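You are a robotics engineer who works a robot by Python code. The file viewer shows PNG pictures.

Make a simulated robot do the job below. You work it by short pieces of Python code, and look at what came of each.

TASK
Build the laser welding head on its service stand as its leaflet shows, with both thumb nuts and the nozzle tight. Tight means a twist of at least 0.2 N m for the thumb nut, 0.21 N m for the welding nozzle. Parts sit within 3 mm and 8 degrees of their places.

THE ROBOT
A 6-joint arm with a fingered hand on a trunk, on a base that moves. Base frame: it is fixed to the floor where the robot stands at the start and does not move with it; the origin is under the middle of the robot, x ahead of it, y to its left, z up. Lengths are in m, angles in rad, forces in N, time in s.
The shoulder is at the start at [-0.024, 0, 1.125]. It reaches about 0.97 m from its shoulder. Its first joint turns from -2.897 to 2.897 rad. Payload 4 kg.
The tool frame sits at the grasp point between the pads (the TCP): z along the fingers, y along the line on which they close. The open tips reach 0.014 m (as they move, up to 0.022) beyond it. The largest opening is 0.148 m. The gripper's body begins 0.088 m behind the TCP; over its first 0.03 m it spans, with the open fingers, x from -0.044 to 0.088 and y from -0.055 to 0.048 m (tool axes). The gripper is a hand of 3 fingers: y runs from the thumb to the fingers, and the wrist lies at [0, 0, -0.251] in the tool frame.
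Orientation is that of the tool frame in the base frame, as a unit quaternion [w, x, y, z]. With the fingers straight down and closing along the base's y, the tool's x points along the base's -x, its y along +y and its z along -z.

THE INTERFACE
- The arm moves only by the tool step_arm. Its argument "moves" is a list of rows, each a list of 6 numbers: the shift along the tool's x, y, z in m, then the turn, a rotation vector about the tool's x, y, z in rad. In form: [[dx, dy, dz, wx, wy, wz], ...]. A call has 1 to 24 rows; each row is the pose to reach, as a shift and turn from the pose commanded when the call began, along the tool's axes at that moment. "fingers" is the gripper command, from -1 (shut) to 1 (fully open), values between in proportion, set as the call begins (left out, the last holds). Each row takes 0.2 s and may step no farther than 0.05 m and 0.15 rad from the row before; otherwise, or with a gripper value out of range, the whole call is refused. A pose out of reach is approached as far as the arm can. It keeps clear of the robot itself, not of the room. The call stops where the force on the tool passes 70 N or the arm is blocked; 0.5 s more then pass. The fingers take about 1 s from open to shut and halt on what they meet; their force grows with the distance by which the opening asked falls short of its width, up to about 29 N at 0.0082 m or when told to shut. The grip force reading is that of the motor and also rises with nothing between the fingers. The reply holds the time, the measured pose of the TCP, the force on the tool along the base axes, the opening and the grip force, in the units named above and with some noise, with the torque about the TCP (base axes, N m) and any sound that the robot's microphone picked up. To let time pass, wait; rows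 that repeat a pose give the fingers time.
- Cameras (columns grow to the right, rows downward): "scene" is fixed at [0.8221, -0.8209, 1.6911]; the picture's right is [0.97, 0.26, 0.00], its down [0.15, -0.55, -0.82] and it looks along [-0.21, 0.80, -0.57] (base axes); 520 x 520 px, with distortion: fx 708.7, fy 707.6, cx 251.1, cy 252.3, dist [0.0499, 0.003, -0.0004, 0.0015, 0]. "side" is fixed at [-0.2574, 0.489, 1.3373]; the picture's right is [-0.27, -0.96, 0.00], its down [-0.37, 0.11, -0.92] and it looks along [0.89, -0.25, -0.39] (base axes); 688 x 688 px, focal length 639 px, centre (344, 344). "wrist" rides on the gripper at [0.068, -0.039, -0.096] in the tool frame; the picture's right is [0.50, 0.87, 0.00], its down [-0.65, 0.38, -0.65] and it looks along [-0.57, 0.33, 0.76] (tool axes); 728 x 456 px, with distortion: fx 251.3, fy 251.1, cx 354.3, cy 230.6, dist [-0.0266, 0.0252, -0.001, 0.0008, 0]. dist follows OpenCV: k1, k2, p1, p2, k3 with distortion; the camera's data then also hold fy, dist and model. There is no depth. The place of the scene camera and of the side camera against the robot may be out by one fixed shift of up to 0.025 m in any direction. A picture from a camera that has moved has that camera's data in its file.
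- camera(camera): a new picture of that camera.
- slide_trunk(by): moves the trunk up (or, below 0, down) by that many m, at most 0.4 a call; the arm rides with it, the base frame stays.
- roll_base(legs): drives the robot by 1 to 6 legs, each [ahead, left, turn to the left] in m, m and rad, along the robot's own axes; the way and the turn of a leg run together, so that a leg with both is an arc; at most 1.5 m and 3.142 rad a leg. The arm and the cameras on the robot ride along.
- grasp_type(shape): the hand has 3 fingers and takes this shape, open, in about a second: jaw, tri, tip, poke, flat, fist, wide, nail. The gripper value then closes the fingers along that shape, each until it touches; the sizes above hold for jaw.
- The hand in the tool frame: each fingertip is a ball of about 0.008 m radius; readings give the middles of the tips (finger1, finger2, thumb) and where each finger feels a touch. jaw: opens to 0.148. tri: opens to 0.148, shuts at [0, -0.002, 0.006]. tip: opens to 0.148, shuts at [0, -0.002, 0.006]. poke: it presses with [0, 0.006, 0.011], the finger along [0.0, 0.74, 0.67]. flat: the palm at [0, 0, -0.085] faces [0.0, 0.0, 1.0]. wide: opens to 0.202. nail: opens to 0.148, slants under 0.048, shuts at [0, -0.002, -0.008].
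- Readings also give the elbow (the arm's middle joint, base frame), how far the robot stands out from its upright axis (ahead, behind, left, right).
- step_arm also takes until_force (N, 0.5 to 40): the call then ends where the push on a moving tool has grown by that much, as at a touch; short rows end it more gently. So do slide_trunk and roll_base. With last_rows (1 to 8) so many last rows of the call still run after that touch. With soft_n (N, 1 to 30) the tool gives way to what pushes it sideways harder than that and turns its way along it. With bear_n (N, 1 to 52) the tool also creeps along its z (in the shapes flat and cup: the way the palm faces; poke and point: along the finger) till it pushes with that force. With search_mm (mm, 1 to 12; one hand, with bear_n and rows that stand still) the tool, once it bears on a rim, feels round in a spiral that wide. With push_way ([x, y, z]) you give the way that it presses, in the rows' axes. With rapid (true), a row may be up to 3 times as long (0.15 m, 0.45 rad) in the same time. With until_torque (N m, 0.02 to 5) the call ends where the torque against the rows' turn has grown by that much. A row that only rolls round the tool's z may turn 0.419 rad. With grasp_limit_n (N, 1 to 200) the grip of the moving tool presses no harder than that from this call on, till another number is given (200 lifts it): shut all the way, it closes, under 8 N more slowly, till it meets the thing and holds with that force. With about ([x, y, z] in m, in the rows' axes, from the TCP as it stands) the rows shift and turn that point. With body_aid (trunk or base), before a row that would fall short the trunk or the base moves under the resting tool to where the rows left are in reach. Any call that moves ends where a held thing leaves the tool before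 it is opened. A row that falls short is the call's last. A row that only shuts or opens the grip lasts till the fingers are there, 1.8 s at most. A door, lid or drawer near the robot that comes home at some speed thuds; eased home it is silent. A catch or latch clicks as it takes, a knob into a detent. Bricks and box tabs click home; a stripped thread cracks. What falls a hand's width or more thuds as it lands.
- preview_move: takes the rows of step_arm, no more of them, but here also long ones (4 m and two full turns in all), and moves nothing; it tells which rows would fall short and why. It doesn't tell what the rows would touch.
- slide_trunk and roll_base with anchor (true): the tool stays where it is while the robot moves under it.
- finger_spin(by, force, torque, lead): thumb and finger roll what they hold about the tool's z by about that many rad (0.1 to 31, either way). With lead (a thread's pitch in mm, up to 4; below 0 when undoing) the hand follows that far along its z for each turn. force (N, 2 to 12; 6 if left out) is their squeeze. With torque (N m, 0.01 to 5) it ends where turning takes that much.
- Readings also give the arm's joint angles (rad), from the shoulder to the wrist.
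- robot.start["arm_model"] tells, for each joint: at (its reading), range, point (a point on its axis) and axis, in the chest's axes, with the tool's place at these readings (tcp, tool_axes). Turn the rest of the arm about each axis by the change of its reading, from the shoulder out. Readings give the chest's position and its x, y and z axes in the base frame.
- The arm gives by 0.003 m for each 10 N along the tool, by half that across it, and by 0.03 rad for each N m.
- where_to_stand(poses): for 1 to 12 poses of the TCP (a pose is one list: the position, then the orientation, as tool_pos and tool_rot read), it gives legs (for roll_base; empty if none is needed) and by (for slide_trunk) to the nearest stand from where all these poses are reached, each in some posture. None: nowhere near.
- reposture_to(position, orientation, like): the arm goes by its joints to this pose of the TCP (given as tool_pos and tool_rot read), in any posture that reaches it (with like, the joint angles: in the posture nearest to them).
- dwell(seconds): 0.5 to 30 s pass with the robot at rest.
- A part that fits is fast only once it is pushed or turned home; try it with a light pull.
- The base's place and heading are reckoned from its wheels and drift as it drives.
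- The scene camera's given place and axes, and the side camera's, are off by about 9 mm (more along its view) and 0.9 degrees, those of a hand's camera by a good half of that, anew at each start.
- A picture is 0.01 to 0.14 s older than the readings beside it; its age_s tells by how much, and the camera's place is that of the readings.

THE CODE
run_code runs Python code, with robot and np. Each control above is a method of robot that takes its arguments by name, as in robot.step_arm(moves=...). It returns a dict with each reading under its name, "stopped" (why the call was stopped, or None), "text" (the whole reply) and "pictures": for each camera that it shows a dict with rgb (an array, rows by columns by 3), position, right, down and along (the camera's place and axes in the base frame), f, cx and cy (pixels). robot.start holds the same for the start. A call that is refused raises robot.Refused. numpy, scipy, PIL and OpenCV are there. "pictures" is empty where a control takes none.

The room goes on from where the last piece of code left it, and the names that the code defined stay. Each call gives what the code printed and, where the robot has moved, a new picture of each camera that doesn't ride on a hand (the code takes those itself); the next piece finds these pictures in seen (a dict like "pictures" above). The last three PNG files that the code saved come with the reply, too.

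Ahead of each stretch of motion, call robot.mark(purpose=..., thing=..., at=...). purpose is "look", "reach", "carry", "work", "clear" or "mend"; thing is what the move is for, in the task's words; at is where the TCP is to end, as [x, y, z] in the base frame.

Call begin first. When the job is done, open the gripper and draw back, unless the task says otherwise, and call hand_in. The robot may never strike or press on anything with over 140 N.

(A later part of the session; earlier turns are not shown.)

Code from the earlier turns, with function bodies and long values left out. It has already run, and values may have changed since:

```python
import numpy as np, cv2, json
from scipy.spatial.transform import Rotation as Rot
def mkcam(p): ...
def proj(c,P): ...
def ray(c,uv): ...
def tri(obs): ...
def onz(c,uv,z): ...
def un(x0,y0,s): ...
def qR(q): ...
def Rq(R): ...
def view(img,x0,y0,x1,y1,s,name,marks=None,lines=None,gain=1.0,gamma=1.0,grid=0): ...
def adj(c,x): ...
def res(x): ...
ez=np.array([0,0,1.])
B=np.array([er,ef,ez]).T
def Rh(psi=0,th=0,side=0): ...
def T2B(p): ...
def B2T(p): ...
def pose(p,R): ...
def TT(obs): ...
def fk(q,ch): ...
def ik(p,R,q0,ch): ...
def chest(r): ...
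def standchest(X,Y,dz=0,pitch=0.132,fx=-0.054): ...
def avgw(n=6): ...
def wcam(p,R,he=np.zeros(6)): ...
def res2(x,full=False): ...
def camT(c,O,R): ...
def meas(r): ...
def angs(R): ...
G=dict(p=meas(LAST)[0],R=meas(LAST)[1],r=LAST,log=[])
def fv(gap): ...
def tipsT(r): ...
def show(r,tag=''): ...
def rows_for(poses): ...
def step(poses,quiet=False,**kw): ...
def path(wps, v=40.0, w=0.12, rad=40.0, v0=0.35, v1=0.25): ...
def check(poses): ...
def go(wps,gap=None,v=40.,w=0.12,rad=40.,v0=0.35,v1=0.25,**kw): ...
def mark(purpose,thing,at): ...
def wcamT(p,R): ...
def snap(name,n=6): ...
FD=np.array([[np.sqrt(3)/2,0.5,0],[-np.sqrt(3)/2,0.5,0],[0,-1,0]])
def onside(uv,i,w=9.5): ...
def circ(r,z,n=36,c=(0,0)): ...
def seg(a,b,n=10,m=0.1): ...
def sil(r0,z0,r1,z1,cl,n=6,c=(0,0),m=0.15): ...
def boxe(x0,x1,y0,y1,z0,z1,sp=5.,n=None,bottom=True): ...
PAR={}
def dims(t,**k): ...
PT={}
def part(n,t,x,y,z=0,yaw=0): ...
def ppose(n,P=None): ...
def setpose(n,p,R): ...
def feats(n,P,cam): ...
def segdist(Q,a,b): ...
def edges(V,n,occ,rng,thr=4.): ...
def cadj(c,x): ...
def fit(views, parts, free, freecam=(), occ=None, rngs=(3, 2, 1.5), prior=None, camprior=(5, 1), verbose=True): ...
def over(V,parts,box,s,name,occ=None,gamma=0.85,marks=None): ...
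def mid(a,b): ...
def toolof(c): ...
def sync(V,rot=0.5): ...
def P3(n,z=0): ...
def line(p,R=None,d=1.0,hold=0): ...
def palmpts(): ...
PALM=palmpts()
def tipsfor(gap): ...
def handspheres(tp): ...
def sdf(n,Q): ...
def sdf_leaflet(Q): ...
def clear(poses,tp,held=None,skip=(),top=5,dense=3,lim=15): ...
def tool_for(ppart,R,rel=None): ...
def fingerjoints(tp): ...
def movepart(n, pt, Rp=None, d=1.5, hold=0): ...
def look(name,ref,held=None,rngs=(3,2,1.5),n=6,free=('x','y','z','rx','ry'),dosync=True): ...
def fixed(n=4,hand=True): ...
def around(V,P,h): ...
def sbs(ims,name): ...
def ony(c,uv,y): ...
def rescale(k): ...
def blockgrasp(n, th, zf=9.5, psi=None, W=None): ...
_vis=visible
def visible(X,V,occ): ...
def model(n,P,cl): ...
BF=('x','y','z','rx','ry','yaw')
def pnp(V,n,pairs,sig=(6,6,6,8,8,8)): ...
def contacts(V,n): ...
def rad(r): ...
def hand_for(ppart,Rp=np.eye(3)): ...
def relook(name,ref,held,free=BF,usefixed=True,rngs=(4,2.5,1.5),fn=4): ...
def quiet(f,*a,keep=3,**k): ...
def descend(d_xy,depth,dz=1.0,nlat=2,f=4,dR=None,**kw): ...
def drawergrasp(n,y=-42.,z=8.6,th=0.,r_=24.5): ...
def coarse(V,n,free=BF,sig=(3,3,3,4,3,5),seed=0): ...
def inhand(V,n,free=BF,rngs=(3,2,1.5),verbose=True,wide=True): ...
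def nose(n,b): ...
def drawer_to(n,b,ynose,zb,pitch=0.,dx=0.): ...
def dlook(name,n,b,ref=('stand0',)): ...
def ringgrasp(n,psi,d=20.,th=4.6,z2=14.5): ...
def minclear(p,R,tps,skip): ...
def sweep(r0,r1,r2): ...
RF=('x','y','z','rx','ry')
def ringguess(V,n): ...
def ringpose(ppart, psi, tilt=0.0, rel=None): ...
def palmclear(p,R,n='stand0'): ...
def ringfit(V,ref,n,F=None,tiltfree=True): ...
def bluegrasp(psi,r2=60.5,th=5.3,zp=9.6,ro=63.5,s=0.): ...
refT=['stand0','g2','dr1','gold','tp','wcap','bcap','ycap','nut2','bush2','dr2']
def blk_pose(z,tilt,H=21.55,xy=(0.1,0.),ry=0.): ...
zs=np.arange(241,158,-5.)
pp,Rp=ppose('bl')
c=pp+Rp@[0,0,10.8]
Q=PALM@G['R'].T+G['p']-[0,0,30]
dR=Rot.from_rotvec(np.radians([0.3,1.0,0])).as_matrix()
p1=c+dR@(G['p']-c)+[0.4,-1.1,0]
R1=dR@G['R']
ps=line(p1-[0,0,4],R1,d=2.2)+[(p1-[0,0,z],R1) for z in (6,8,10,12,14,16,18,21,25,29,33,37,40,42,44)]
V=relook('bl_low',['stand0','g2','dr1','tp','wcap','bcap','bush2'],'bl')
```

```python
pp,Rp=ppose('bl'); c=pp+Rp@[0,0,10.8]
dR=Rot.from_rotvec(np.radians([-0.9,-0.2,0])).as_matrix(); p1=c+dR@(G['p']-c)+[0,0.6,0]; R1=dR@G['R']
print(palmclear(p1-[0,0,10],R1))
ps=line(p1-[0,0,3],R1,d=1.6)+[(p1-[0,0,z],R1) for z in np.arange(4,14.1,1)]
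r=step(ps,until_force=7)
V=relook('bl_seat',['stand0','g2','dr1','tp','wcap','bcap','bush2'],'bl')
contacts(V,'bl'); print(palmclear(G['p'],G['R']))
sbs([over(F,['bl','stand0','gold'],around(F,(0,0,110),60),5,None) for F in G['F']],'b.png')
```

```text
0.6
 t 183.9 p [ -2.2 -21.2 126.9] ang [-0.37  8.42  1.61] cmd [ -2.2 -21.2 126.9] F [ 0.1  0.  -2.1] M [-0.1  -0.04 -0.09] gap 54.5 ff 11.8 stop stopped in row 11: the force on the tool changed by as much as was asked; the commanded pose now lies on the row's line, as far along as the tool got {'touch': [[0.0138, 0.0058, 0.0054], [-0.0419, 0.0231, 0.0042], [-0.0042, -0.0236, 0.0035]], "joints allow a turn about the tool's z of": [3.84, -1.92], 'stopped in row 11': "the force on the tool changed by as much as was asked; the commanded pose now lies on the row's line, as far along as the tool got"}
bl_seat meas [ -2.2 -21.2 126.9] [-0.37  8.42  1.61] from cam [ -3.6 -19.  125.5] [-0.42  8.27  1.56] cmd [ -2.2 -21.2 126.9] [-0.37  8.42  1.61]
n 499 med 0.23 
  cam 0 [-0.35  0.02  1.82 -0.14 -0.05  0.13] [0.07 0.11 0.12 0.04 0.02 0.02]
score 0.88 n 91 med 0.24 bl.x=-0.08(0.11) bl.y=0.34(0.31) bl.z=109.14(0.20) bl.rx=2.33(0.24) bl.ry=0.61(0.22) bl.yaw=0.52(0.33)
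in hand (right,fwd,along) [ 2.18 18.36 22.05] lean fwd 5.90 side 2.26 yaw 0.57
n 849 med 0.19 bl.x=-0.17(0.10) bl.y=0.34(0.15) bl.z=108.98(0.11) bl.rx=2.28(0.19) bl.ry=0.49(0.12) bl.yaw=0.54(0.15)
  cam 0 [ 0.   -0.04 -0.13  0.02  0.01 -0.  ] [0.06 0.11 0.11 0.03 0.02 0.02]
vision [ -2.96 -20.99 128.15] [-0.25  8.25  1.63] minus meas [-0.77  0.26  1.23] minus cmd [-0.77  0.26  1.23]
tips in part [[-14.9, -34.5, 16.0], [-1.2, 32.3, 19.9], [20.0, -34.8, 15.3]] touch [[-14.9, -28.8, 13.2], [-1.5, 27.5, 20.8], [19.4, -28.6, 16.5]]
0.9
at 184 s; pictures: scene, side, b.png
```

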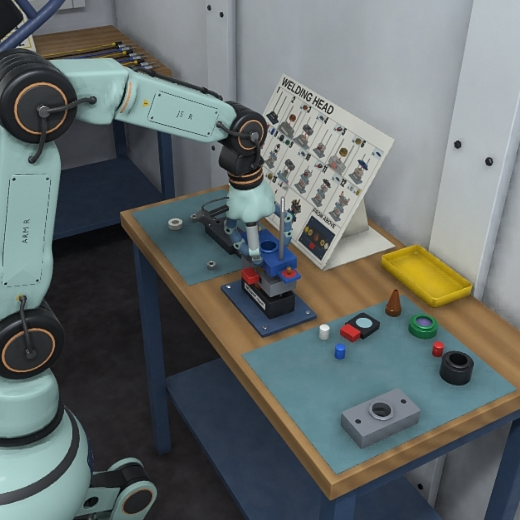

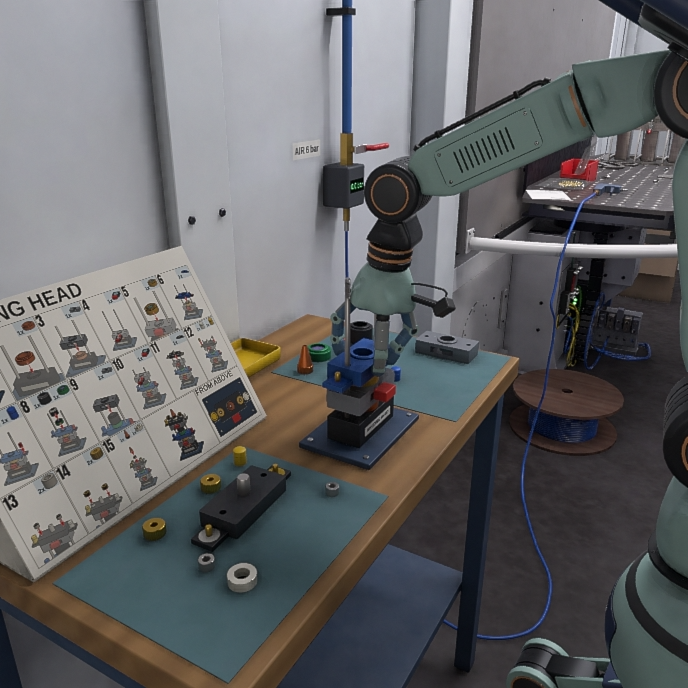

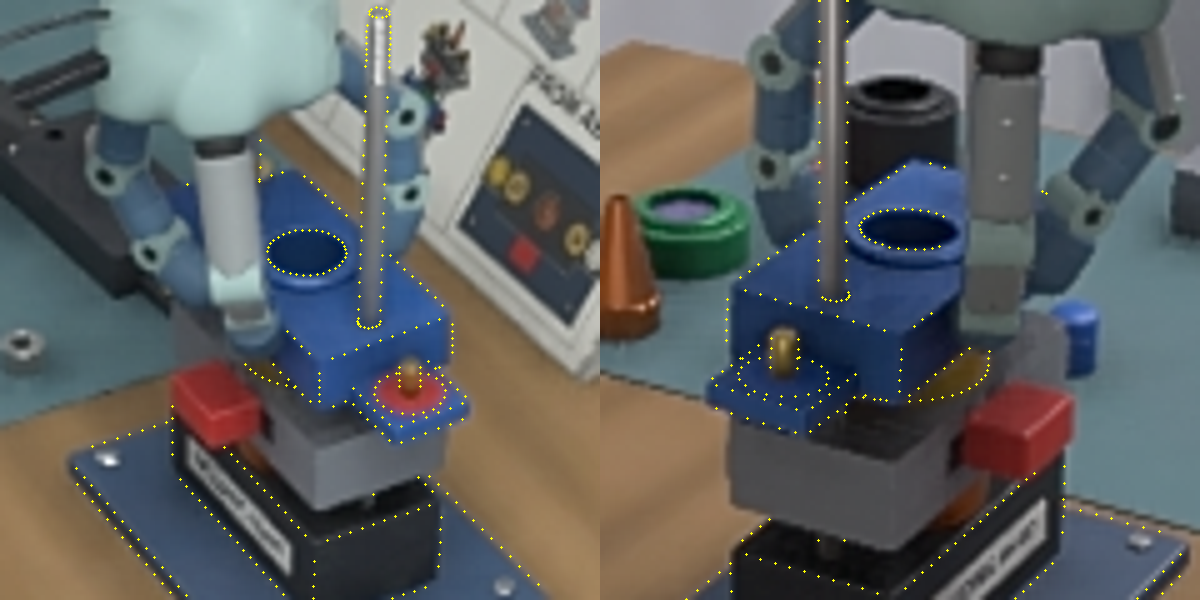

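```python
PAR.update({'bl.x':-0.15,'bl.y':0.4,'bl.z':108.0,'bl.rx':0,'bl.ry':0,'bl.yaw':0.3})
def Rlean(az,th,psi=None):
    psi=az-210 if psi is None else psi; u=np.array([np.cos(np.radians(az)),np.sin(np.radians(az)),0])
    return Rot.from_rotvec(np.cross([0,0,1.],u)*np.radians(th)).as_matrix()@Rh(psi,0)
def pinch(c,az,th,zp=15.5,off=9.):
    R=Rlean(az,th); return np.asarray(c,float)+[0,0,zp]-R@(-FD[0]*off+ez*6),R
print(FD)
for side,azs in ((-72,(160,180,200,220)),(72,(0,20,35))):
  for az in azs:
    for th in (11,13,15):
        p,R=pinch((side,0.4,115.3),az,th)
        print(side,az,th,palmclear(p,R),clear([(p+[0,0,20],R),(p,R)],20,top=4),'|',clear([(p,R)]*2,40,top=3))
```

```text
[[ 0.866  0.5    0.   ]
 [-0.866  0.5    0.   ]
 [ 0.    -1.     0.   ]]
-72 160 11 4.3 d1-bl 2.4@1; t1-bl 2.7@1; t2-bl 3.1@1; palm-stand0 4.3@0 | t1-bl -4.2@0; d1-bl 0.9@0; palm-stand0 4.3@0
-72 160 13 7.5 d1-bl 2.6@1; t1-bl 2.7@1; t2-bl 3.1@1; t0-bl 5.4@1 | t1-bl -4.1@0; d1-bl 1.1@0; palm-stand0 7.5@0
-72 160 15 11.0 t1-bl 2.7@1; d1-bl 2.8@1; t2-bl 3.1@1; t0-bl 4.6@1 | t1-bl -4.0@0; d1-bl 1.3@0; t2-bl 10.5@0
-72 180 11 3.9 t2-bl 3.1@1; t1-bl 3.9@1; palm-stand0 3.9@0; t0-bl 7.3@1 | t1-bl 3.2@0; t2-bl 3.4@0; palm-stand0 3.9@0
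-72 180 13 7.5 t2-bl 3.1@1; t1-bl 3.9@1; t0-bl 6.6@1; palm-stand0 7.5@0 | t1-bl 3.2@0; t2-bl 3.5@0; d1-bl 5.1@0
-72 180 15 11.1 t2-bl 3.1@1; t1-bl 3.9@1; t0-bl 5.8@1; d1-bl 8.1@1 | t1-bl 3.3@0; t2-bl 3.5@0; d1-bl 5.5@0
-72 200 11 4.3 d2-bl 2.5@1; t2-bl 2.9@1; t1-bl 3.8@1; palm-stand0 4.3@0 | t2-bl -4.1@0; d2-bl 0.9@0; palm-stand0 4.3@0
-72 200 13 7.6 d2-bl 2.7@1; t2-bl 2.9@1; t1-bl 3.8@1; t0-bl 5.5@1 | t2-bl -3.9@0; d2-bl 1.1@0; palm-stand0 7.6@0
-72 200 15 10.9 t2-bl 2.9@1; d2-bl 2.9@1; t1-bl 3.8@1; t0-bl 4.7@1 | t2-bl -3.8@0; d2-bl 1.3@0; t1-bl 10.9@0
-72 220 11 3.9 t2-bl -1.7@1; d2-bl -0.2@1; t0-bl 3.7@1; t1-bl 3.7@1 | t2-bl -5.8@0; d2-bl 0.8@0; palm-stand0 3.9@0
-72 220 13 7.0 t2-bl -1.7@1; d2-bl -0.1@1; t0-bl 2.8@1; t1-bl 3.7@1 | t2-bl -5.7@0; d2-bl 1.0@0; d2-stand0 5.4@0
-72 220 15 10.1 t2-bl -1.7@1; d2-bl -0.0@1; t0-bl 1.9@1; t1-bl 3.7@1 | t2-bl -5.5@0; d2-bl 1.2@0; t2-stand0 5.6@0
72 0 11 3.9 t2-bl 3.1@1; t1-bl 3.9@1; palm-stand0 3.9@0; t0-bl 7.6@1 | t1-bl 3.5@0; t2-bl 3.7@0; palm-stand0 3.9@0
72 0 13 7.5 t2-bl 3.1@1; t1-bl 3.9@1; t0-bl 6.8@1; palm-stand0 7.5@0 | t1-bl 3.5@0; t2-bl 3.8@0; d1-bl 5.3@0
72 0 15 11.1 t2-bl 3.1@1; t1-bl 3.9@1; t0-bl 6.1@1; d1-bl 8.4@1 | t1-bl 3.6@0; t2-bl 3.8@0; d1-bl 5.7@0
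72 20 11 4.3 d2-bl 2.7@1; t2-bl 3.1@1; t1-bl 3.9@1; palm-stand0 4.3@0 | t2-bl -3.8@0; d2-bl 0.9@0; palm-stand0 4.3@0
72 20 13 7.5 d2-bl 2.9@1; t2-bl 3.1@1; t1-bl 3.9@1; t0-bl 5.7@1 | t2-bl -3.7@0; d2-bl 1.1@0; palm-stand0 7.5@0
72 20 15 11.0 t2-bl 3.1@1; d2-bl 3.1@1; t1-bl 3.9@1; t0-bl 4.9@1 | t2-bl -3.6@0; d2-bl 1.3@0; t1-bl 10.9@0
72 35 11 4.3 t2-bl -0.3@1; d2-bl 0.3@1; t1-bl 3.9@1; palm-stand0 4.3@0 | t2-bl -5.8@0; d2-bl 0.8@0; palm-stand0 4.3@0
72 35 13 7.5 t2-bl -0.3@1; d2-bl 0.4@1; t0-bl 3.7@1; t1-bl 3.9@1 | t2-bl -5.7@0; d2-bl 1.0@0; palm-stand0 7.5@0
72 35 15 10.6 t2-bl -0.3@1; d2-bl 0.5@1; t0-bl 2.8@1; t1-bl 3.9@1 | t2-bl -5.5@0; d2-bl 1.2@0; t0-bl 8.2@0
at 184 s; pictures: none, as the robot has not moved
```

```python
p0,R0=G['p'].copy(),G['R'].copy()
Rout=Rot.from_euler('x',1.5,degrees=True).as_matrix()@R0
ps1=[(p0,R0)]*2+[(p0+[0,-0.5,1],R0),(p0+[0.3,-1.5,6],Rout),(p0+[0.5,-2.5,15],Rout),(p0+[1,-6,27],Rout),(p0+[1.5,-20,33],Rout),(p0+[2,-45,34],Rout),(p0+[2,-70,33],Rout),(p0+[6,-88,30],Rout)]
print(clear(ps1[2:],108,top=6))
pg,Rg=pinch(P3('bcap'),180,12)
print(pg.round(1),angs(Rg))
sv=G['p'],G['R']; G['p'],G['R']=ps1[-1]
wps=[((90,-112,145),Rh(-10,8)),((185,-30,100),Rg),(pg+[0,0,55],Rg),(pg+[0,0,30],Rg)]
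ps2=path(wps); G['p'],G['R']=sv
print(check(ps1+ps2)); print(clear(ps2[:3],80,top=4,lim=30)); print(clear(ps2,44,top=4,lim=30)); print(clear([(pg+[0,0,30],Rg),(pg,Rg)],44,top=6,dense=8))
```

```text
palm-stand0 1.4@0; t1-bl 4.1@0; d1-bl 6.7@0; t0-bl 14.7@0; d0-bl 15.0@0
[183.1  35.4  19.5] [-30.     6.07  10.43]
{'n': 21, 'err': np.float64(0.0), 'margin': array([2.6 , 1.09, 0.42, 2.67, 0.99, 1.89]), 'q6': np.float64(0.94), 'dq': np.float64(0.13), 'end': array([ 0.22,  0.25,  1.68, -0.19,  0.96, -0.66])}

t0-wcap 11.2@10; d0-wcap 13.3@10; f0-bl 18.2@7; t1-bcap 22.4@10
d0-wcap -10.6@1; f0-wcap -7.2@1; t0-mat -0.5@1; t0-wcap 3.1@1; d0-mat 4.6@1; t1-mat 8.7@1
at 184 s; pictures: none, as the robot has not moved
```

```python
for n,azs in (('bcap',(120,135,150,210,220,230,240)),('rcap',(-30,0,30,45,60,75,90,120,150,180,210,240,270))):
  for az in azs:
    pg,Rg=pinch(P3(n),az,11.5,zp=16)
    print(n,az,clear([(pg,Rg)]*2,38,top=4,skip=(n,)),'|',clear([(pg,Rg)]*2,14,top=2,skip=(n,)))
```

```text
bcap 120 d0-dr2 -5.9@0; t0-mat 0.9@0; f0-dr2 1.6@0; t0-dr2 2.1@0 | d0-dr2 2.4@0; f0-dr2 3.0@0
bcap 135 d0-dr2 -2.7@0; cam-bl -1.6@0; t0-mat 0.9@0; f0-dr2 1.6@0 | cam-bl -1.6@0; t0-mat 3.3@0
bcap 150 cam-bl -14.8@0; t0-mat 0.9@0; d0-dr2 3.1@0; f0-dr2 3.4@0 | cam-bl -14.8@0; t0-mat 3.3@0
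bcap 210 t0-mat 0.9@0; d0-mat 6.0@0; t1-mat 8.9@0; t2-mat 8.9@0 | t0-mat 3.3@0; t1-mat 7.7@0
bcap 220 t0-mat 0.9@0; d0-mat 6.0@0; t1-mat 8.9@0; t2-mat 8.9@0 | t0-mat 3.3@0; t1-mat 7.7@0
bcap 230 t0-mat 0.9@0; d0-mat 6.0@0; t1-mat 8.9@0; t2-mat 8.9@0 | t0-mat 3.3@0; t1-mat 7.7@0
bcap 240 t0-mat 0.9@0; d0-mat 6.0@0; t1-mat 8.9@0; t2-mat 8.9@0 | t0-mat 3.3@0; t1-mat 7.7@0
rcap -30 f0-black -15.6@0; d0-black -15.4@0; t0-black -8.0@0; t0-mat 0.9@0 | f0-black -14.4@0; d0-black -13.4@0
rcap 0 d0-black -22.1@0; f0-black -15.6@0; t0-black -12.7@0; t0-mat 0.9@0 | d0-black -16.4@0; f0-black -14.5@0
rcap 30 d0-black -1.0@0; f0-black -0.6@0; t0-mat 0.9@0; t0-black 1.4@0 | f0-black -2.0@0; d0-black -1.0@0
rcap 45 t0-mat 0.9@0; d1-black 5.5@0; f1-black 5.9@0; d0-mat 6.0@0 | t0-mat 3.3@0; f1-black 3.7@0
rcap 60 d1-black -2.7@0; f1-black -1.5@0; t0-mat 0.9@0; t1-black 3.3@0 | f1-black -1.4@0; d1-black -0.6@0
rcap 75 d1-black -8.6@0; f1-black -3.5@0; t1-black -0.6@0; t0-mat 0.9@0 | f1-black -4.2@0; d1-black -3.6@0
rcap 90 d1-black -10.5@0; f1-black -7.0@0; t1-black -2.2@0; t0-mat 0.9@0 | f1-black -4.6@0; d1-black -4.0@0
rcap 120 d1-black -5.1@0; f1-black -3.0@0; t0-mat 0.9@0; t1-black 2.3@0 | f1-black 1.3@0; d1-black 2.3@0
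rcap 150 d0-green -8.6@0; f0-green -4.8@0; t0-green -1.0@0; t0-mat 0.9@0 | d0-green -1.1@0; f0-green 0.4@0
rcap 180 d0-green -7.0@0; f0-green -2.3@0; t0-mat 0.9@0; t0-green 1.0@0 | d0-green 0.4@0; f0-green 1.0@0
rcap 210 t0-mat 0.9@0; d2-black 1.4@0; f2-black 1.8@0; d0-mat 6.0@0 | t0-mat 3.3@0; f2-black 6.2@0
rcap 240 d2-black -10.5@0; f2-black -6.0@0; t2-black -1.5@0; t0-mat 0.9@0 | f2-black -3.3@0; d2-black -2.3@0
rcap 270 d2-black -7.8@0; f2-black -3.4@0; t2-black -0.1@0; t0-mat 0.9@0 | f2-black -3.9@0; d2-black -3.3@0
at 184 s; pictures: none, as the robot has not moved
```

```python
pg,Rg=pinch(P3('bcap'),215,12,zp=16.8)
mark('clear','blue block',ps1[-1][0])
r=step(ps1,fingers=fv(108),grasp_limit_n=200); G.pop('rel',None)
assert not r['stopped']
mark('reach','blue cap',pg)
wps=[((95,-112,145),Rh(2,8)),((185,-20,100),Rg),(pg+[0,0,50],Rg),(pg+[0,0,24],Rg)]
ps2=path(wps); print(clear(ps2,32,top=3,lim=30))
r=go(wps,gap=32)
refC=['stand0','g2','dr1','wcap','dr2','bcap','green','noz','rcap','black','g1']
V=look('bcap_h',refC)
G['F']=fixed(4)
fit([(F,['bl']) for F in G['F']],None,['bl.'+a for a in BF],rngs=(2,1.5,1.2))
over(V,refC+['bl'],(0,0,728,456),1.6,'a.png')
sbs([over(F,['bl','stand0','gold'],around(F,(0,0,110),60),5,None) for F in G['F']],'b.png')
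print(rad(r))
```

```text
t 187.2 p [   1.1 -107.3  157. ] ang [-0.47  9.82  1.65] cmd [   3.  -109.   158.2] F [-0.1  0.5  0.1] M [-0.03  0.01  0.02] gap 108.3 ff 0.1 stop None {"joints allow a turn about the tool's z of": [3.84, -2.094]}
t2-bcap 14.8@10; t1-bcap 14.8@10; t0-bcap 18.1@10
 t 190.0 p [185.6  27.7  41.9] ang [ 5.04  6.09 10.41] cmd [184.9  29.7  44.8] F [-0.4 -0.1 -0.4] M [ 0.01 -0.01  0.  ] gap 32.1 ff 0.2 stop None {"joints allow a turn about the tool's z of": [4.363, -1.571]}
bcap_h meas [185.6  27.7  41.9] [ 5.04  6.09 10.41] from cam [185.2  27.4  41.4] [ 5.03  6.04 10.19] cmd [184.9  29.7  44.8] [ 5.    6.07 10.43]
n 468 med 0.24 
  cam 0 [-0.43 -1.9   0.04 -0.   -0.01  0.27] [0.18 0.11 0.09 0.03 0.04 0.03]
vision [184.29  26.98  43.57] [ 5.29  6.06 10.35] minus meas [-1.31 -0.74  1.65] minus cmd [-0.59 -2.7  -1.22]
n 386 med 0.13 bl.x=-0.26(0.20) bl.y=0.48(0.17) bl.z=107.92(0.11) bl.rx=-0.06(0.33) bl.ry=-0.01(0.13) bl.yaw=0.73(0.15)
[[24.0, 0.5, 6.2], [24.2, 0.5, 6.1], [23.9, 0.3, 6.5]]
at 190 s; pictures: scene, side, a.png, b.png
```

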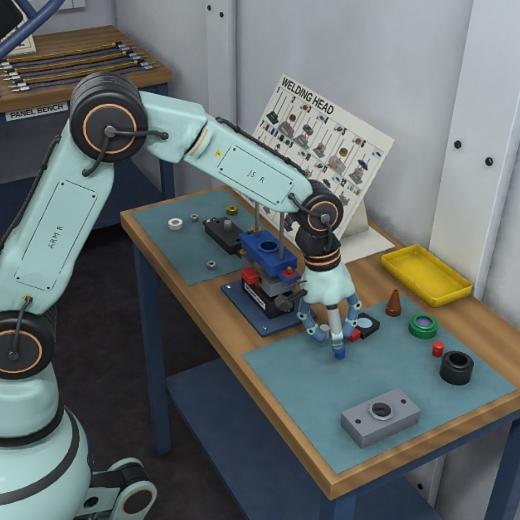

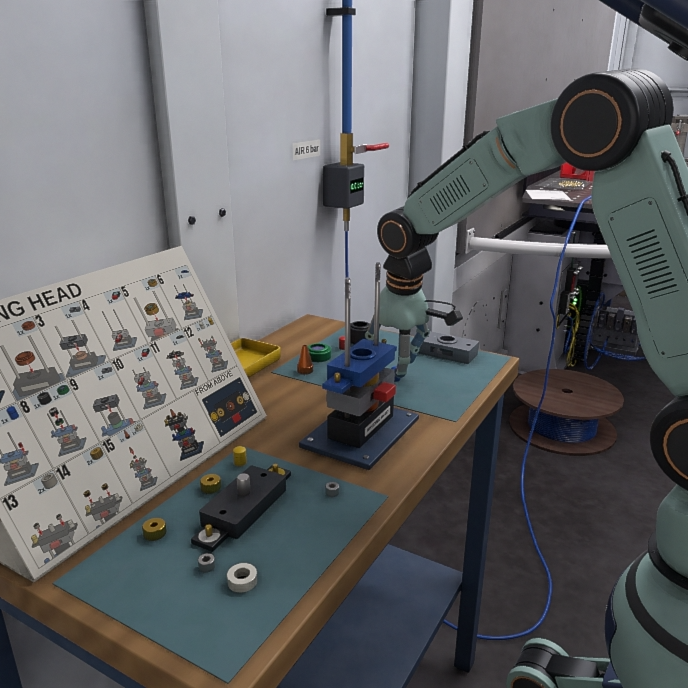

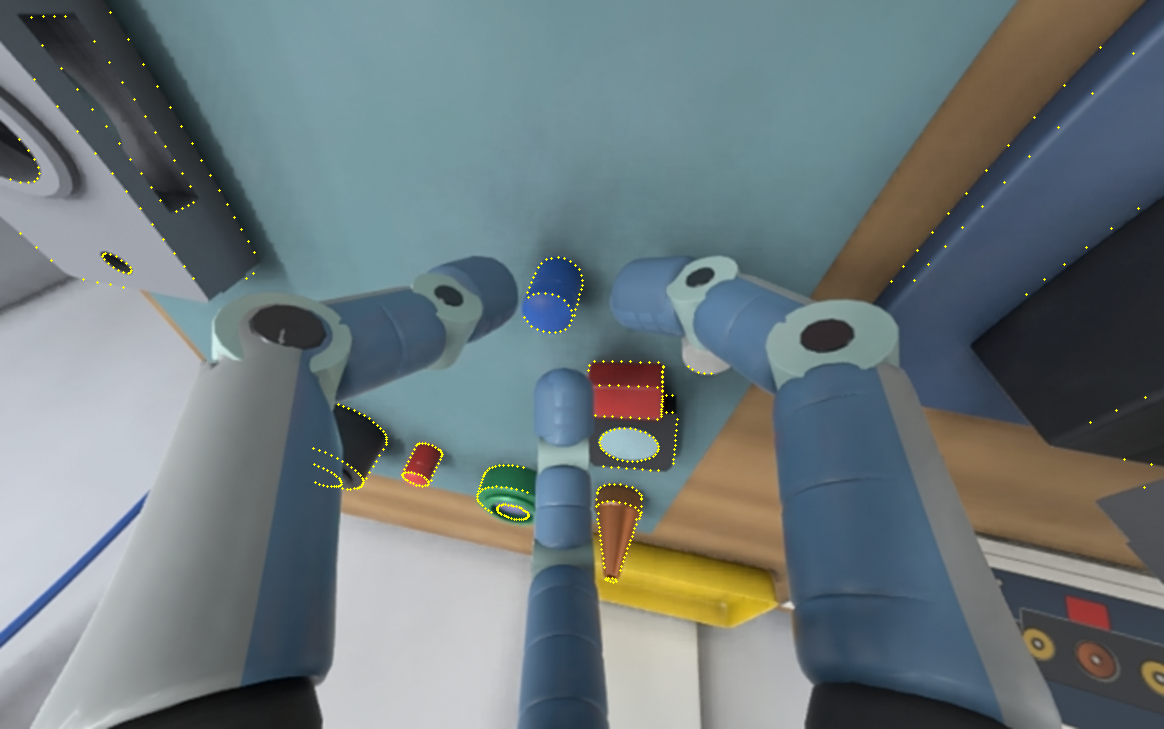

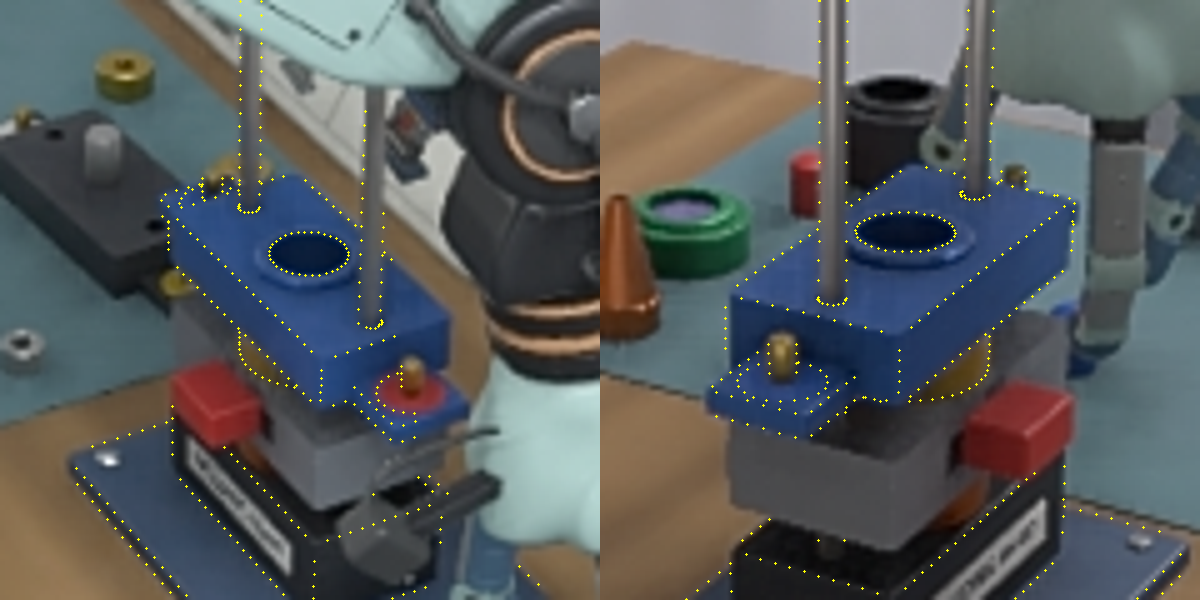

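```python
fit([(V,['bcap'])],None,['bcap.x','bcap.y'],rngs=(2,1.5,1.2))
pg,Rg=pinch(P3('bcap'),215,12,zp=16.8)
d=pg-G['p']; print(d)
p0=G['p'].copy()
ps=[(p0+[d[0]*a,d[1]*a,d[2]*b],G['R']) for a,b in ((0.5,0.15),(1,0.4),(1,0.65),(1,0.85),(1,0.95),(1,1))]
r=step(ps,until_force=3)
V=look('bcap_g',['wcap','dr2','bcap','green','noz','rcap','black','g1'])
fit([(V,['bcap'])],None,['bcap.x','bcap.y'],rngs=(2,1.5,1.2))
contacts(V,'bcap'); print(pinch(P3('bcap'),215,12,zp=16.8)[0]-G['p'])
over(V,refC,(250,130,470,330),4,'a.png')
```

```text
n 44 med 0.16 bcap.x=193.01(0.10) bcap.y=35.31(0.11)
[  0.4926   2.5705 -22.7768]
 t 191.6 p [186.1  33.   19.2] ang [ 4.91  6.1  10.39] cmd [184.8  29.5  20.8] F [ 0.7 -1.   0.5] M [ 0.06 -0.01 -0.02] gap 32.1 ff 0.0 stop None {"joints allow a turn about the tool's z of": [4.363, -1.571]}
bcap_g meas [186.1  33.   19.2] [ 4.91  6.1  10.39] from cam [186.1  33.7  18.2] [ 5.13  5.98 10.17] cmd [184.8  29.5  20.8] [ 5.16  6.06 10.34]
n 373 med 0.3 
  cam 0 [-0.55  1.77  0.49  0.09 -0.17  0.14] [0.18 0.12 0.14 0.04 0.05 0.04]
vision [184.81  32.98  20.6 ] [ 5.21  6.12 10.48] minus meas [-1.29  0.03  1.37] minus cmd [ 0.03  3.44 -0.2 ]
n 41 med 0.2 bcap.x=193.01(0.11) bcap.y=35.24(0.13)
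tips in part [[-26.6, -14.6, 9.5], [-9.1, 22.5, 17.3], [14.3, -11.9, 16.7]] touch []
[-0.0286 -3.5144  0.2011]
at 192 s; pictures: scene, side, a.png
```

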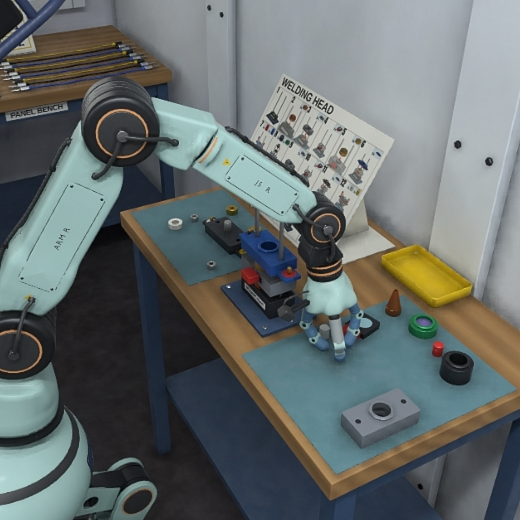

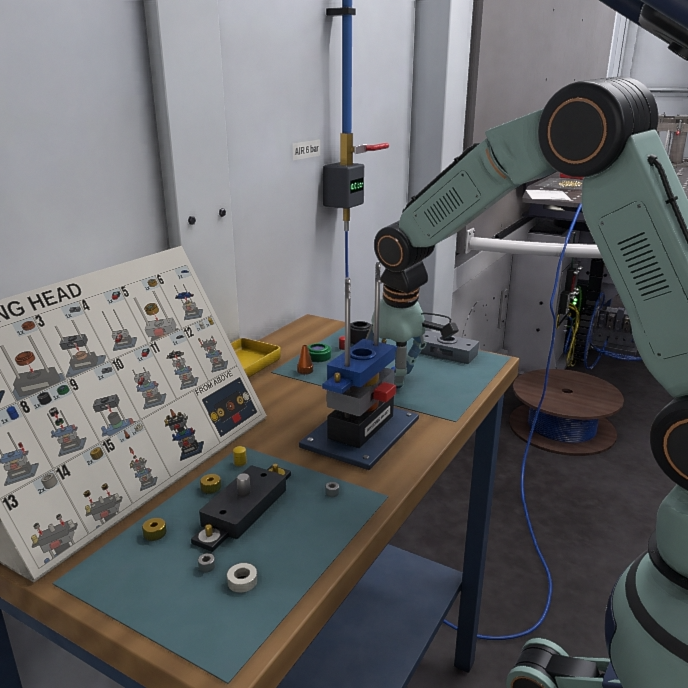

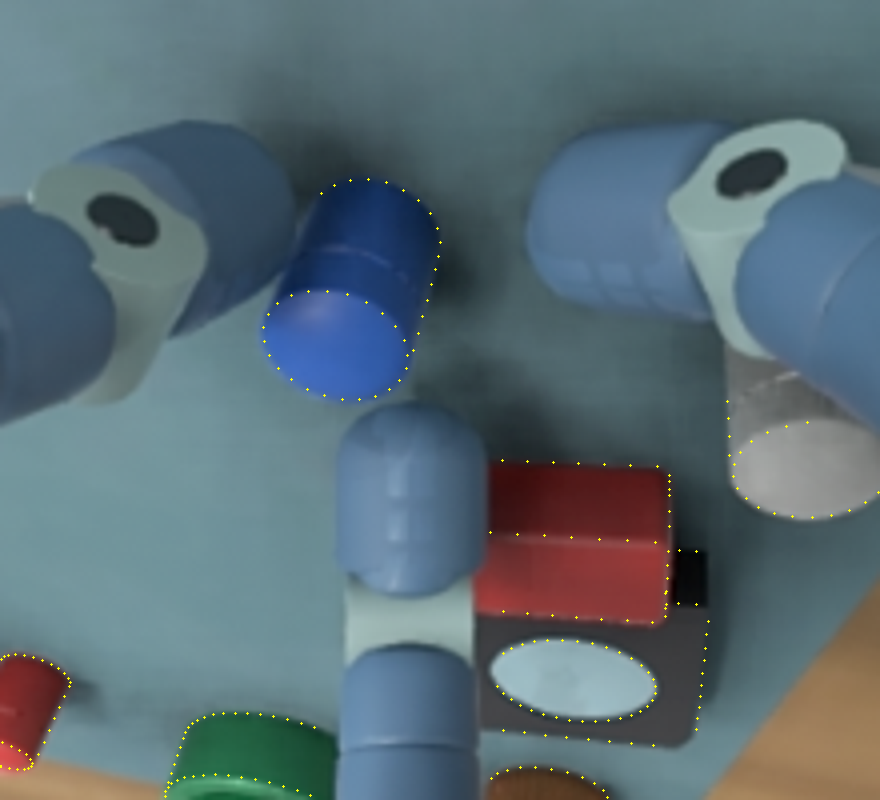

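```python
p0=G['p'].copy()
r=step([(p0+[0,-1.6,0.4],G['R']),(p0+[0,-3.0,0.4],G['R'])])
V=look('bcap_g',['wcap','dr2','bcap','green','noz','rcap','black','g1'])
contacts(V,'bcap'); print(pinch(P3('bcap'),215,12,zp=16.8)[0]-G['p'])
```

```text
t 192.3 p [185.6  31.5  21. ] ang [ 4.91  6.1  10.39] cmd [184.8  30.   21. ] F [ 0.  -0.3 -0.3] M [ 0.01 -0.04 -0.01] gap 32.1 ff 0.1 stop None {"joints allow a turn about the tool's z of": [4.363, -1.571]}
bcap_g meas [185.6  31.5  21. ] [ 4.91  6.1  10.39] from cam [183.8  30.1  20. ] [ 5.01  5.97 10.15] cmd [184.8  30.   21. ] [ 5.14  6.08 10.39]
n 387 med 0.32 
  cam 0 [ 0.23  0.39  0.64  0.09 -0.15  0.21] [0.18 0.12 0.14 0.04 0.05 0.04]
vision [184.94  30.85  21.58] [ 5.23  6.13 10.47] minus meas [-0.69 -0.61  0.55] minus cmd [0.13 0.87 0.58]
tips in part [[-26.4, -16.7, 10.5], [-9.0, 20.3, 18.2], [14.4, -14.0, 17.7]] touch []
[-0.1551 -1.381  -0.7808]
at 192 s; pictures: scene, side
```

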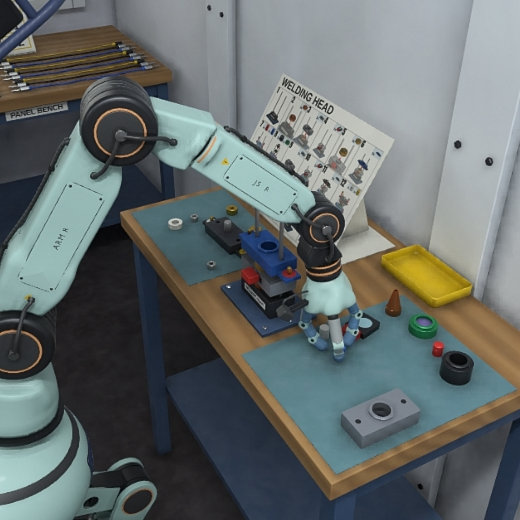

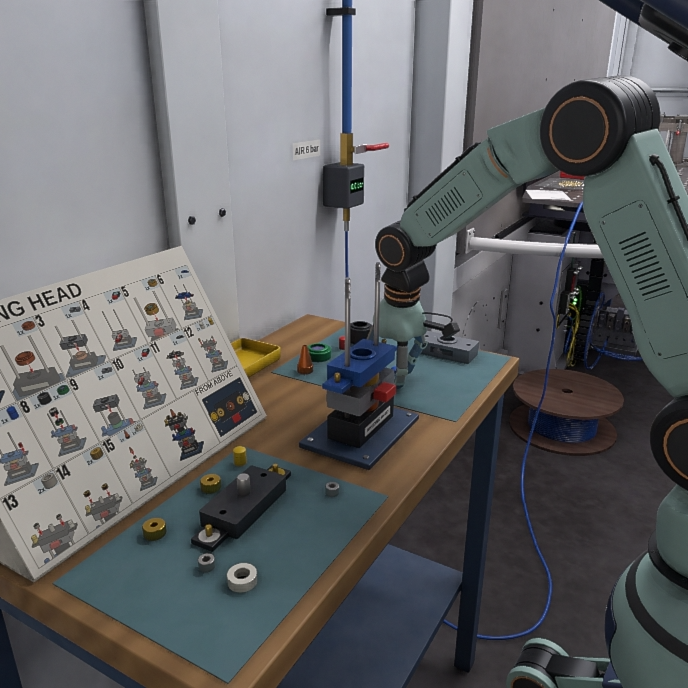

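```python
p0=G['p'].copy()
r=step([(p0+[-0.1,-1.1,-0.9],G['R'])])
r=step([(G['p'],G['R'])]*3,fingers=fv(12),grasp_limit_n=7)
print(rad(r))
V=look('bcap_c',['wcap','dr2','green','noz','rcap','black','g1'])
fit([(V,['bcap'])],None,['bcap.'+a for a in RF],rngs=(3,2,1.5,1.2))
contacts(V,'bcap')
over(V,refC,(250,130,470,330),4,'a.png')
```

```text
t 192.8 p [184.2  29.4  19.2] ang [ 5.04  6.09 10.41] cmd [184.8  29.8  20.7] F [ 0.4  0.2 -0.6] M [-0.04  0.03  0.  ] gap 32.1 ff 0.0 stop None {"joints allow a turn about the tool's z of": [4.363, -1.571]}
 t 194.3 p [184.2  29.5  19.3] ang [ 5.04  6.09 10.41] cmd [184.8  29.8  20.7] F [0.1 0.9 1.4] M [-0.01 -0.01  0.03] gap 17.2 ff 4.5 stop None {'mean force': [0.13, 0.02, -0.09], 'touch': [None, [-0.0131, 0.0053, 0.0056], [-0.0043, -0.0099, 0.0061]], "joints allow a turn about the tool's z of": [4.363, -1.571]}
[[8.9, -0.4, 1.5], [19.1, -1.5, 5.0], [13.3, -0.5, 5.5]]
bcap_c meas [184.2  29.5  19.3] [ 5.04  6.09 10.41] from cam [183.7  29.2  18.4] [ 5.06  5.98 10.23] cmd [184.8  29.8  20.7] [ 5.12  6.09 10.39]
n 307 med 0.3 
  cam 0 [ 0.06 -1.14  0.54  0.08 -0.04  0.27] [0.34 0.17 0.16 0.04 0.06 0.07]
vision [184.21  28.62  20.6 ] [ 5.34  6.13 10.39] minus meas [ 0.04 -0.91  1.28] minus cmd [-0.63 -1.13 -0.08]
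n 17 med 0.1 bcap.x=189.38(0.84) bcap.y=34.86(1.38) bcap.z=1.90(1.11) bcap.rx=-0.92(1.27) bcap.ry=0.52(2.24)
tips in part [[-11.9, -11.7, 15.1], [-7.8, 12.9, 15.7], [7.8, -11.0, 14.7]] touch [None, [-3.9, 8.2, 15.1], [6.4, -6.1, 14.5]]
at 194 s; pictures: scene, side, a.png
```

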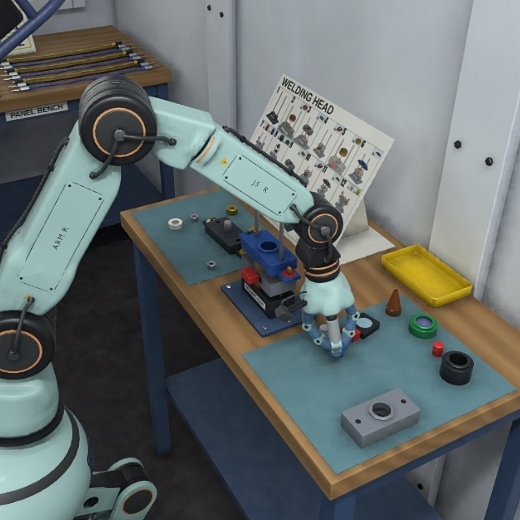

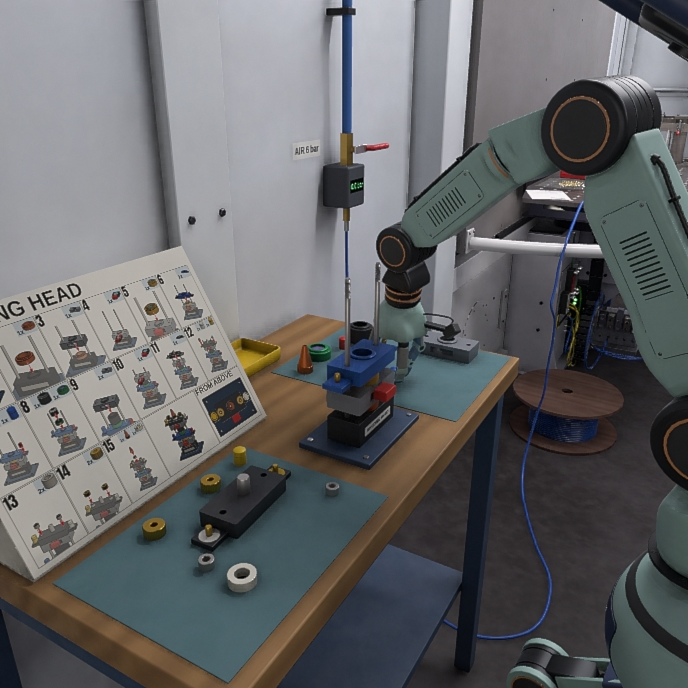

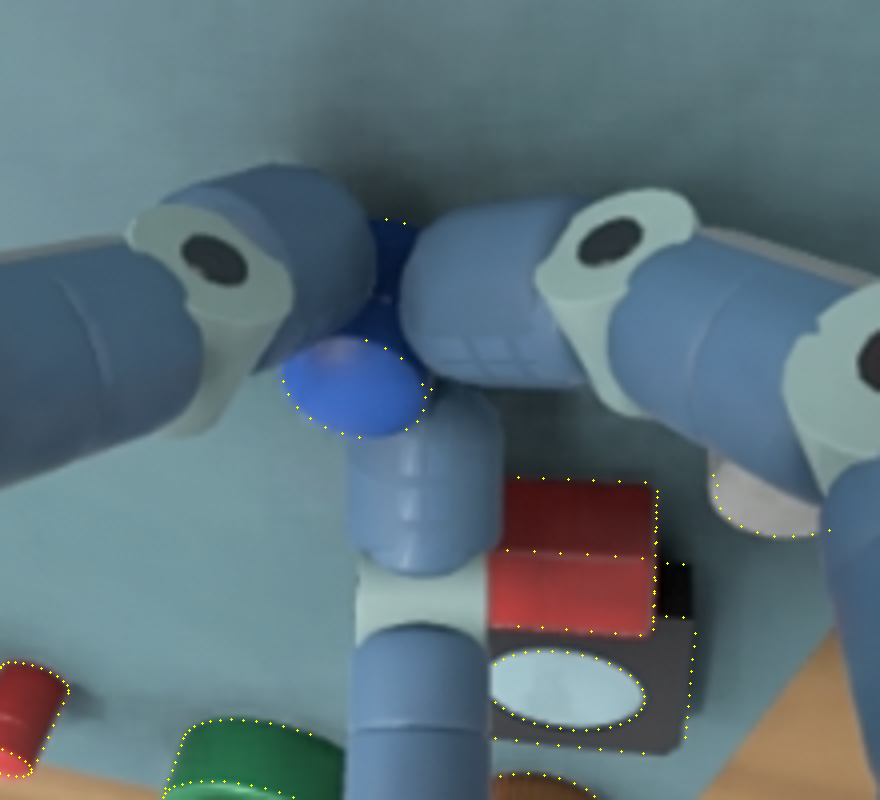

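```python
p,R=toolof(V['cam']); pp,Rp=ppose('bcap'); G['rel']=(R.T@(pp-p),R.T@Rp)
pT,RT_=pinch((-72.2,-0.4,115.3),180,12)
mark('carry','blue cap',pT)
p0=G['p'].copy()
r=step([(p0,G['R'])]*3+[(p0+[0,0,z],G['R']) for z in (4,12,22,30)],fingers=fv(8),grasp_limit_n=9)
print(rad(r))
refD=['wcap','dr2','green','noz','rcap','black','g1','stand0']
V=relook('bcap_l',refD,'bcap',free=RF)
contacts(V,'bcap')
over(V,refC,(250,130,470,330),4,'a.png')
sbs([over(F,['bcap'],around(F,P3('bcap')+[0,0,10],25),10,None) for F in G['F']],'b.png')
```

```text
t 196.2 p [183.2  29.   48.2] ang [ 5.04  6.09 10.41] cmd [184.2  28.6  50.6] F [ 0.5 -0.6  0. ] M [-0.01 -0.   -0.02] gap 17.5 ff 6.4 stop None {'touch': [[-0.0004, 0.0019, 0.0042], [-0.0129, 0.0048, 0.0063], [-0.0035, -0.0094, 0.0064]], "joints allow a turn about the tool's z of": [4.363, -1.571]}
[[7.1, 0.3, 1.8], [18.8, -0.2, 4.9], [13.3, -0.5, 5.5]]
bcap_l meas [183.2  29.   48.2] [ 5.04  6.09 10.41] from cam [183.5  27.7  47.8] [ 5.05  6.1  10.17] cmd [184.2  28.6  50.6] [ 5.21  6.09 10.36]
n 387 med 0.21 
  cam 0 [-0.59 -0.36  1.05  0.   -0.12  0.13] [0.3  0.13 0.11 0.03 0.06 0.05]
score 0.9 n 12 med 0.07 bcap.x=189.48(1.21) bcap.y=35.03(1.04) bcap.z=31.43(1.02) bcap.rx=-0.78(1.31) bcap.ry=-0.02(3.39)
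in hand (right,fwd,along) [ 3.19  4.17 20.66] lean fwd 6.88 side 10.49 yaw -5.95
n 410 med 0.19 bcap.x=190.54(0.68) bcap.y=36.03(0.43) bcap.z=30.15(0.36) bcap.rx=-1.50(1.32) bcap.ry=-1.93(2.01)
  cam 0 [ 0.05 -0.02  0.02 -0.    0.01  0.01] [0.29 0.13 0.1  0.03 0.06 0.05]
vision [183.28  28.15  50.64] [ 5.24  6.09 10.43] minus meas [ 0.1  -0.81  2.42] minus cmd [-0.92 -0.48  0.04]
tips in part [[-12.2, -11.9, 17.4], [-7.9, 10.8, 18.2], [6.4, -12.8, 16.0]] touch [[-7.5, -6.6, 16.4], [-4.8, 6.1, 16.5], [4.2, -8.4, 15.5]]
at 196 s; pictures: scene, side, a.png, b.png
```

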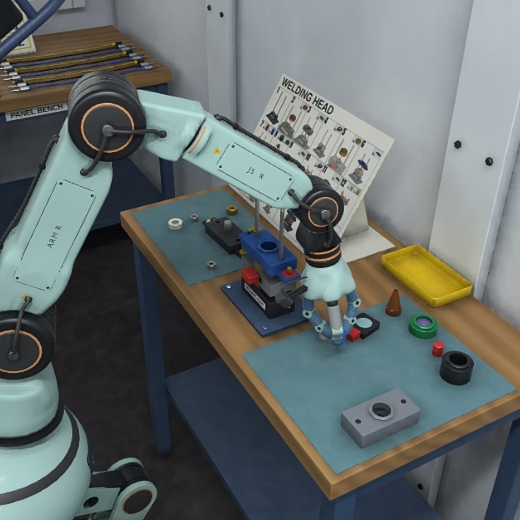

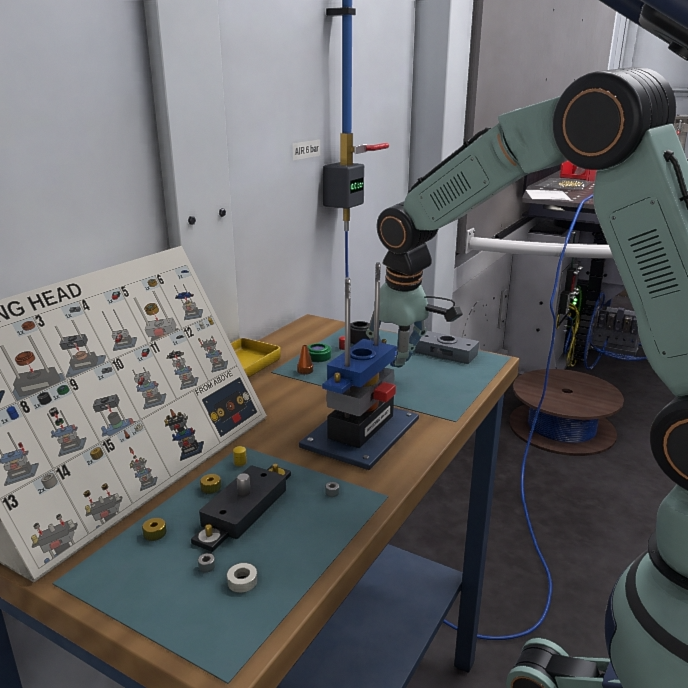

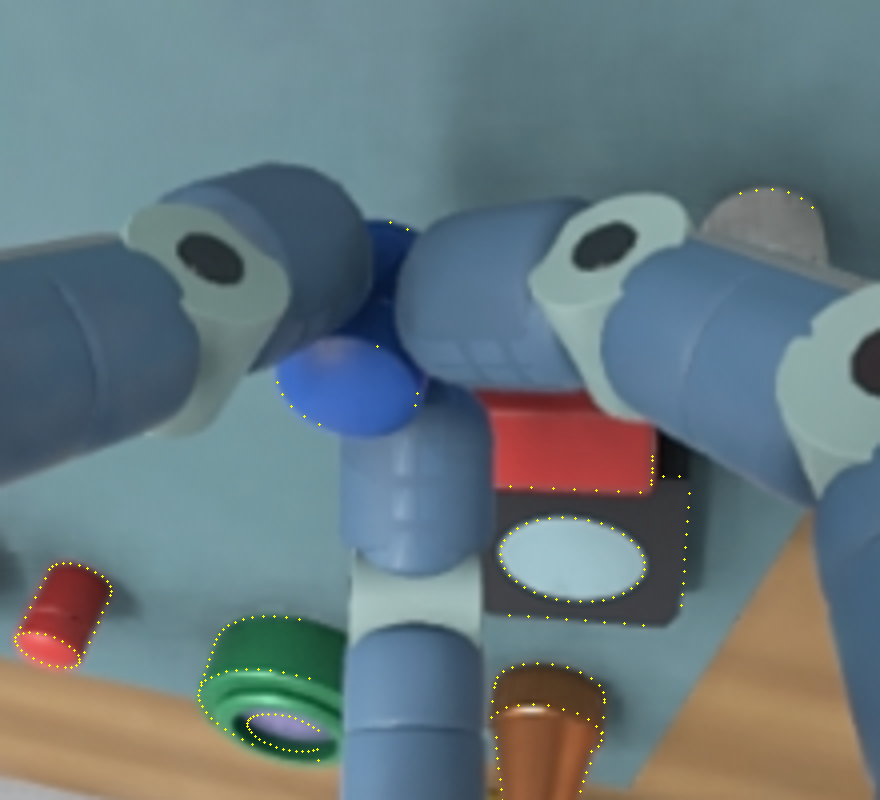

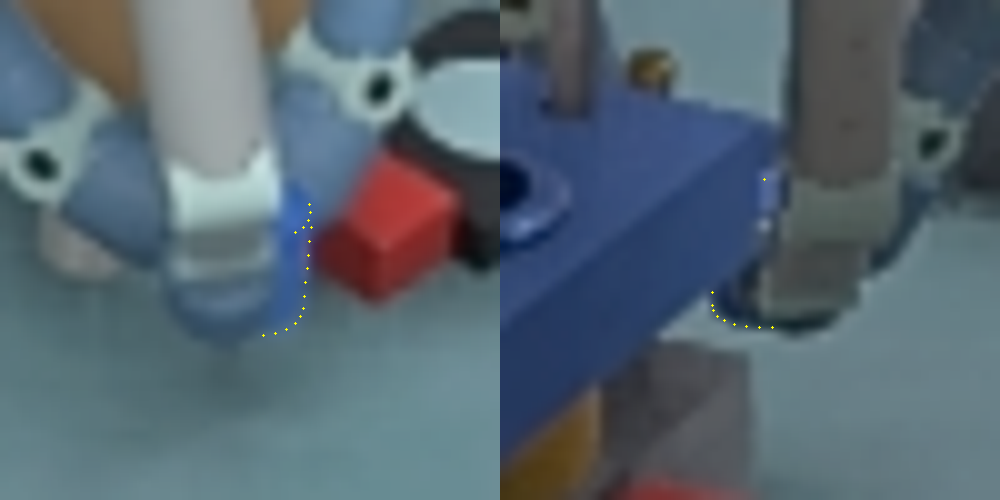

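```python
from scipy.optimize import least_squares
def edges2(V,n,rng,rt=8.):
    # like edges, with a thin hand for the occlusion test
    global visible
    sv=visible
    def vis(X,V_,occ):
        W={k:v for k,v in V_.items() if k not in('tips','hand')}; W['hand']=dict(p=np.array([0,0,-5000.]),R=np.eye(3),tips=tipsfor(20)); v=_vis(X,W,occ)
        if 'hand' in V_: p,R,tp=V_['hand']['p'],V_['hand']['R'],V_['hand']['tips']
        else: (p,R),tp=toolof(V_['cam']),V_['tips']
        d=V_['cam']['t']-X; d/=np.linalg.norm(d,axis=1,keepdims=True); q=(X[:,None]+d[:,None]*np.linspace(0.5,110,110)[None,:,None]-p)@R; fj=fingerjoints(tp)
        for i in range(3):
            v&=~(segdist(q,fj[i,2],fj[i,3])<rt).any(1)&~(segdist(q,fj[i,1],fj[i,2])<11).any(1)&~(segdist(q,fj[i,0],fj[i,1])<11).any(1)
        return v
    visible=vis
    try: return edges(V,n,list(PT),rng)
    finally: visible=sv
def smallfit(V,n,Fs=(),Ro=None,rngs=(2.5,1.5,1.2),rt=8.,st=0.9,prior=(3,3,2,4,4)):
    Ro=Ro or PAR[PT[n]+'.Ro']; ks=[n+'.'+a for a in RF]; x0=np.array([PAR[k] for k in ks]); x=x0.copy(); p,R=toolof(V['cam'])
    T=[R@np.array(t)*1000+p for t in V['r'].get('touch',[]) if t is not None]
    for rng in rngs:
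        M=[(W,)+edges2(W,n,rng,rt) for W in [V]+list(Fs)]
        def rs(x):
            P=dict(PAR); P.update(zip(ks,x)); o=[((proj(W['cam'],feats(n,P,W['cam'])[0][i])-q)*nr).sum(1)*w/0.4 for W,i,q,nr,w in M if len(i)]; pp,Rp=ppose(n,P)
            return np.concatenate(o+[[(np.linalg.norm(((t-pp)@Rp)[:2])-Ro)/st for t in T],(x-x0)/np.array(prior)])
        s=least_squares(rs,x,loss='cauchy',diff_step=None,x_scale=1.); x=s.x; PAR.update(zip(ks,x))
    sd=np.sqrt(np.diag(np.linalg.inv(s.jac.T@s.jac))); pp,Rp=ppose(n); G['rel']=(R.T@(pp-p),R.T@Rp)
    print(n,'pts',[len(m[1]) for m in M],x.round(2),'sd',sd.round(2),'rel',(B.T@G['rel'][0]).round(2)); V['M']=M
def showM(V,P,hs=(45,22,22),ss=(6,12,12),name='a.png'):
    ims=[]
    for (W,i,q,nr,w),h,s in zip(V['M'],hs,ss): ims.append(view(W['img'],*around(W,P,h),s,None,gamma=0.8,marks=q))
    sbs(ims,name)
smallfit(V,'bcap',G['F']); contacts(V,'bcap'); showM(V,P3('bcap')+[0,0,10])
```

```text
bcap pts [24, 21, 14] [190.66  36.    30.3   -1.71  -2.92] sd [0.41 0.28 0.26 0.67 1.09] rel [ 4.2   4.91 22.1 ]
tips in part [[-12.0, -11.9, 17.4], [-7.8, 10.8, 18.2], [6.6, -12.9, 15.7]] touch [[-7.4, -6.7, 16.3], [-4.6, 6.0, 16.5], [4.4, -8.4, 15.2]]
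at 196 s; pictures: a.png
```

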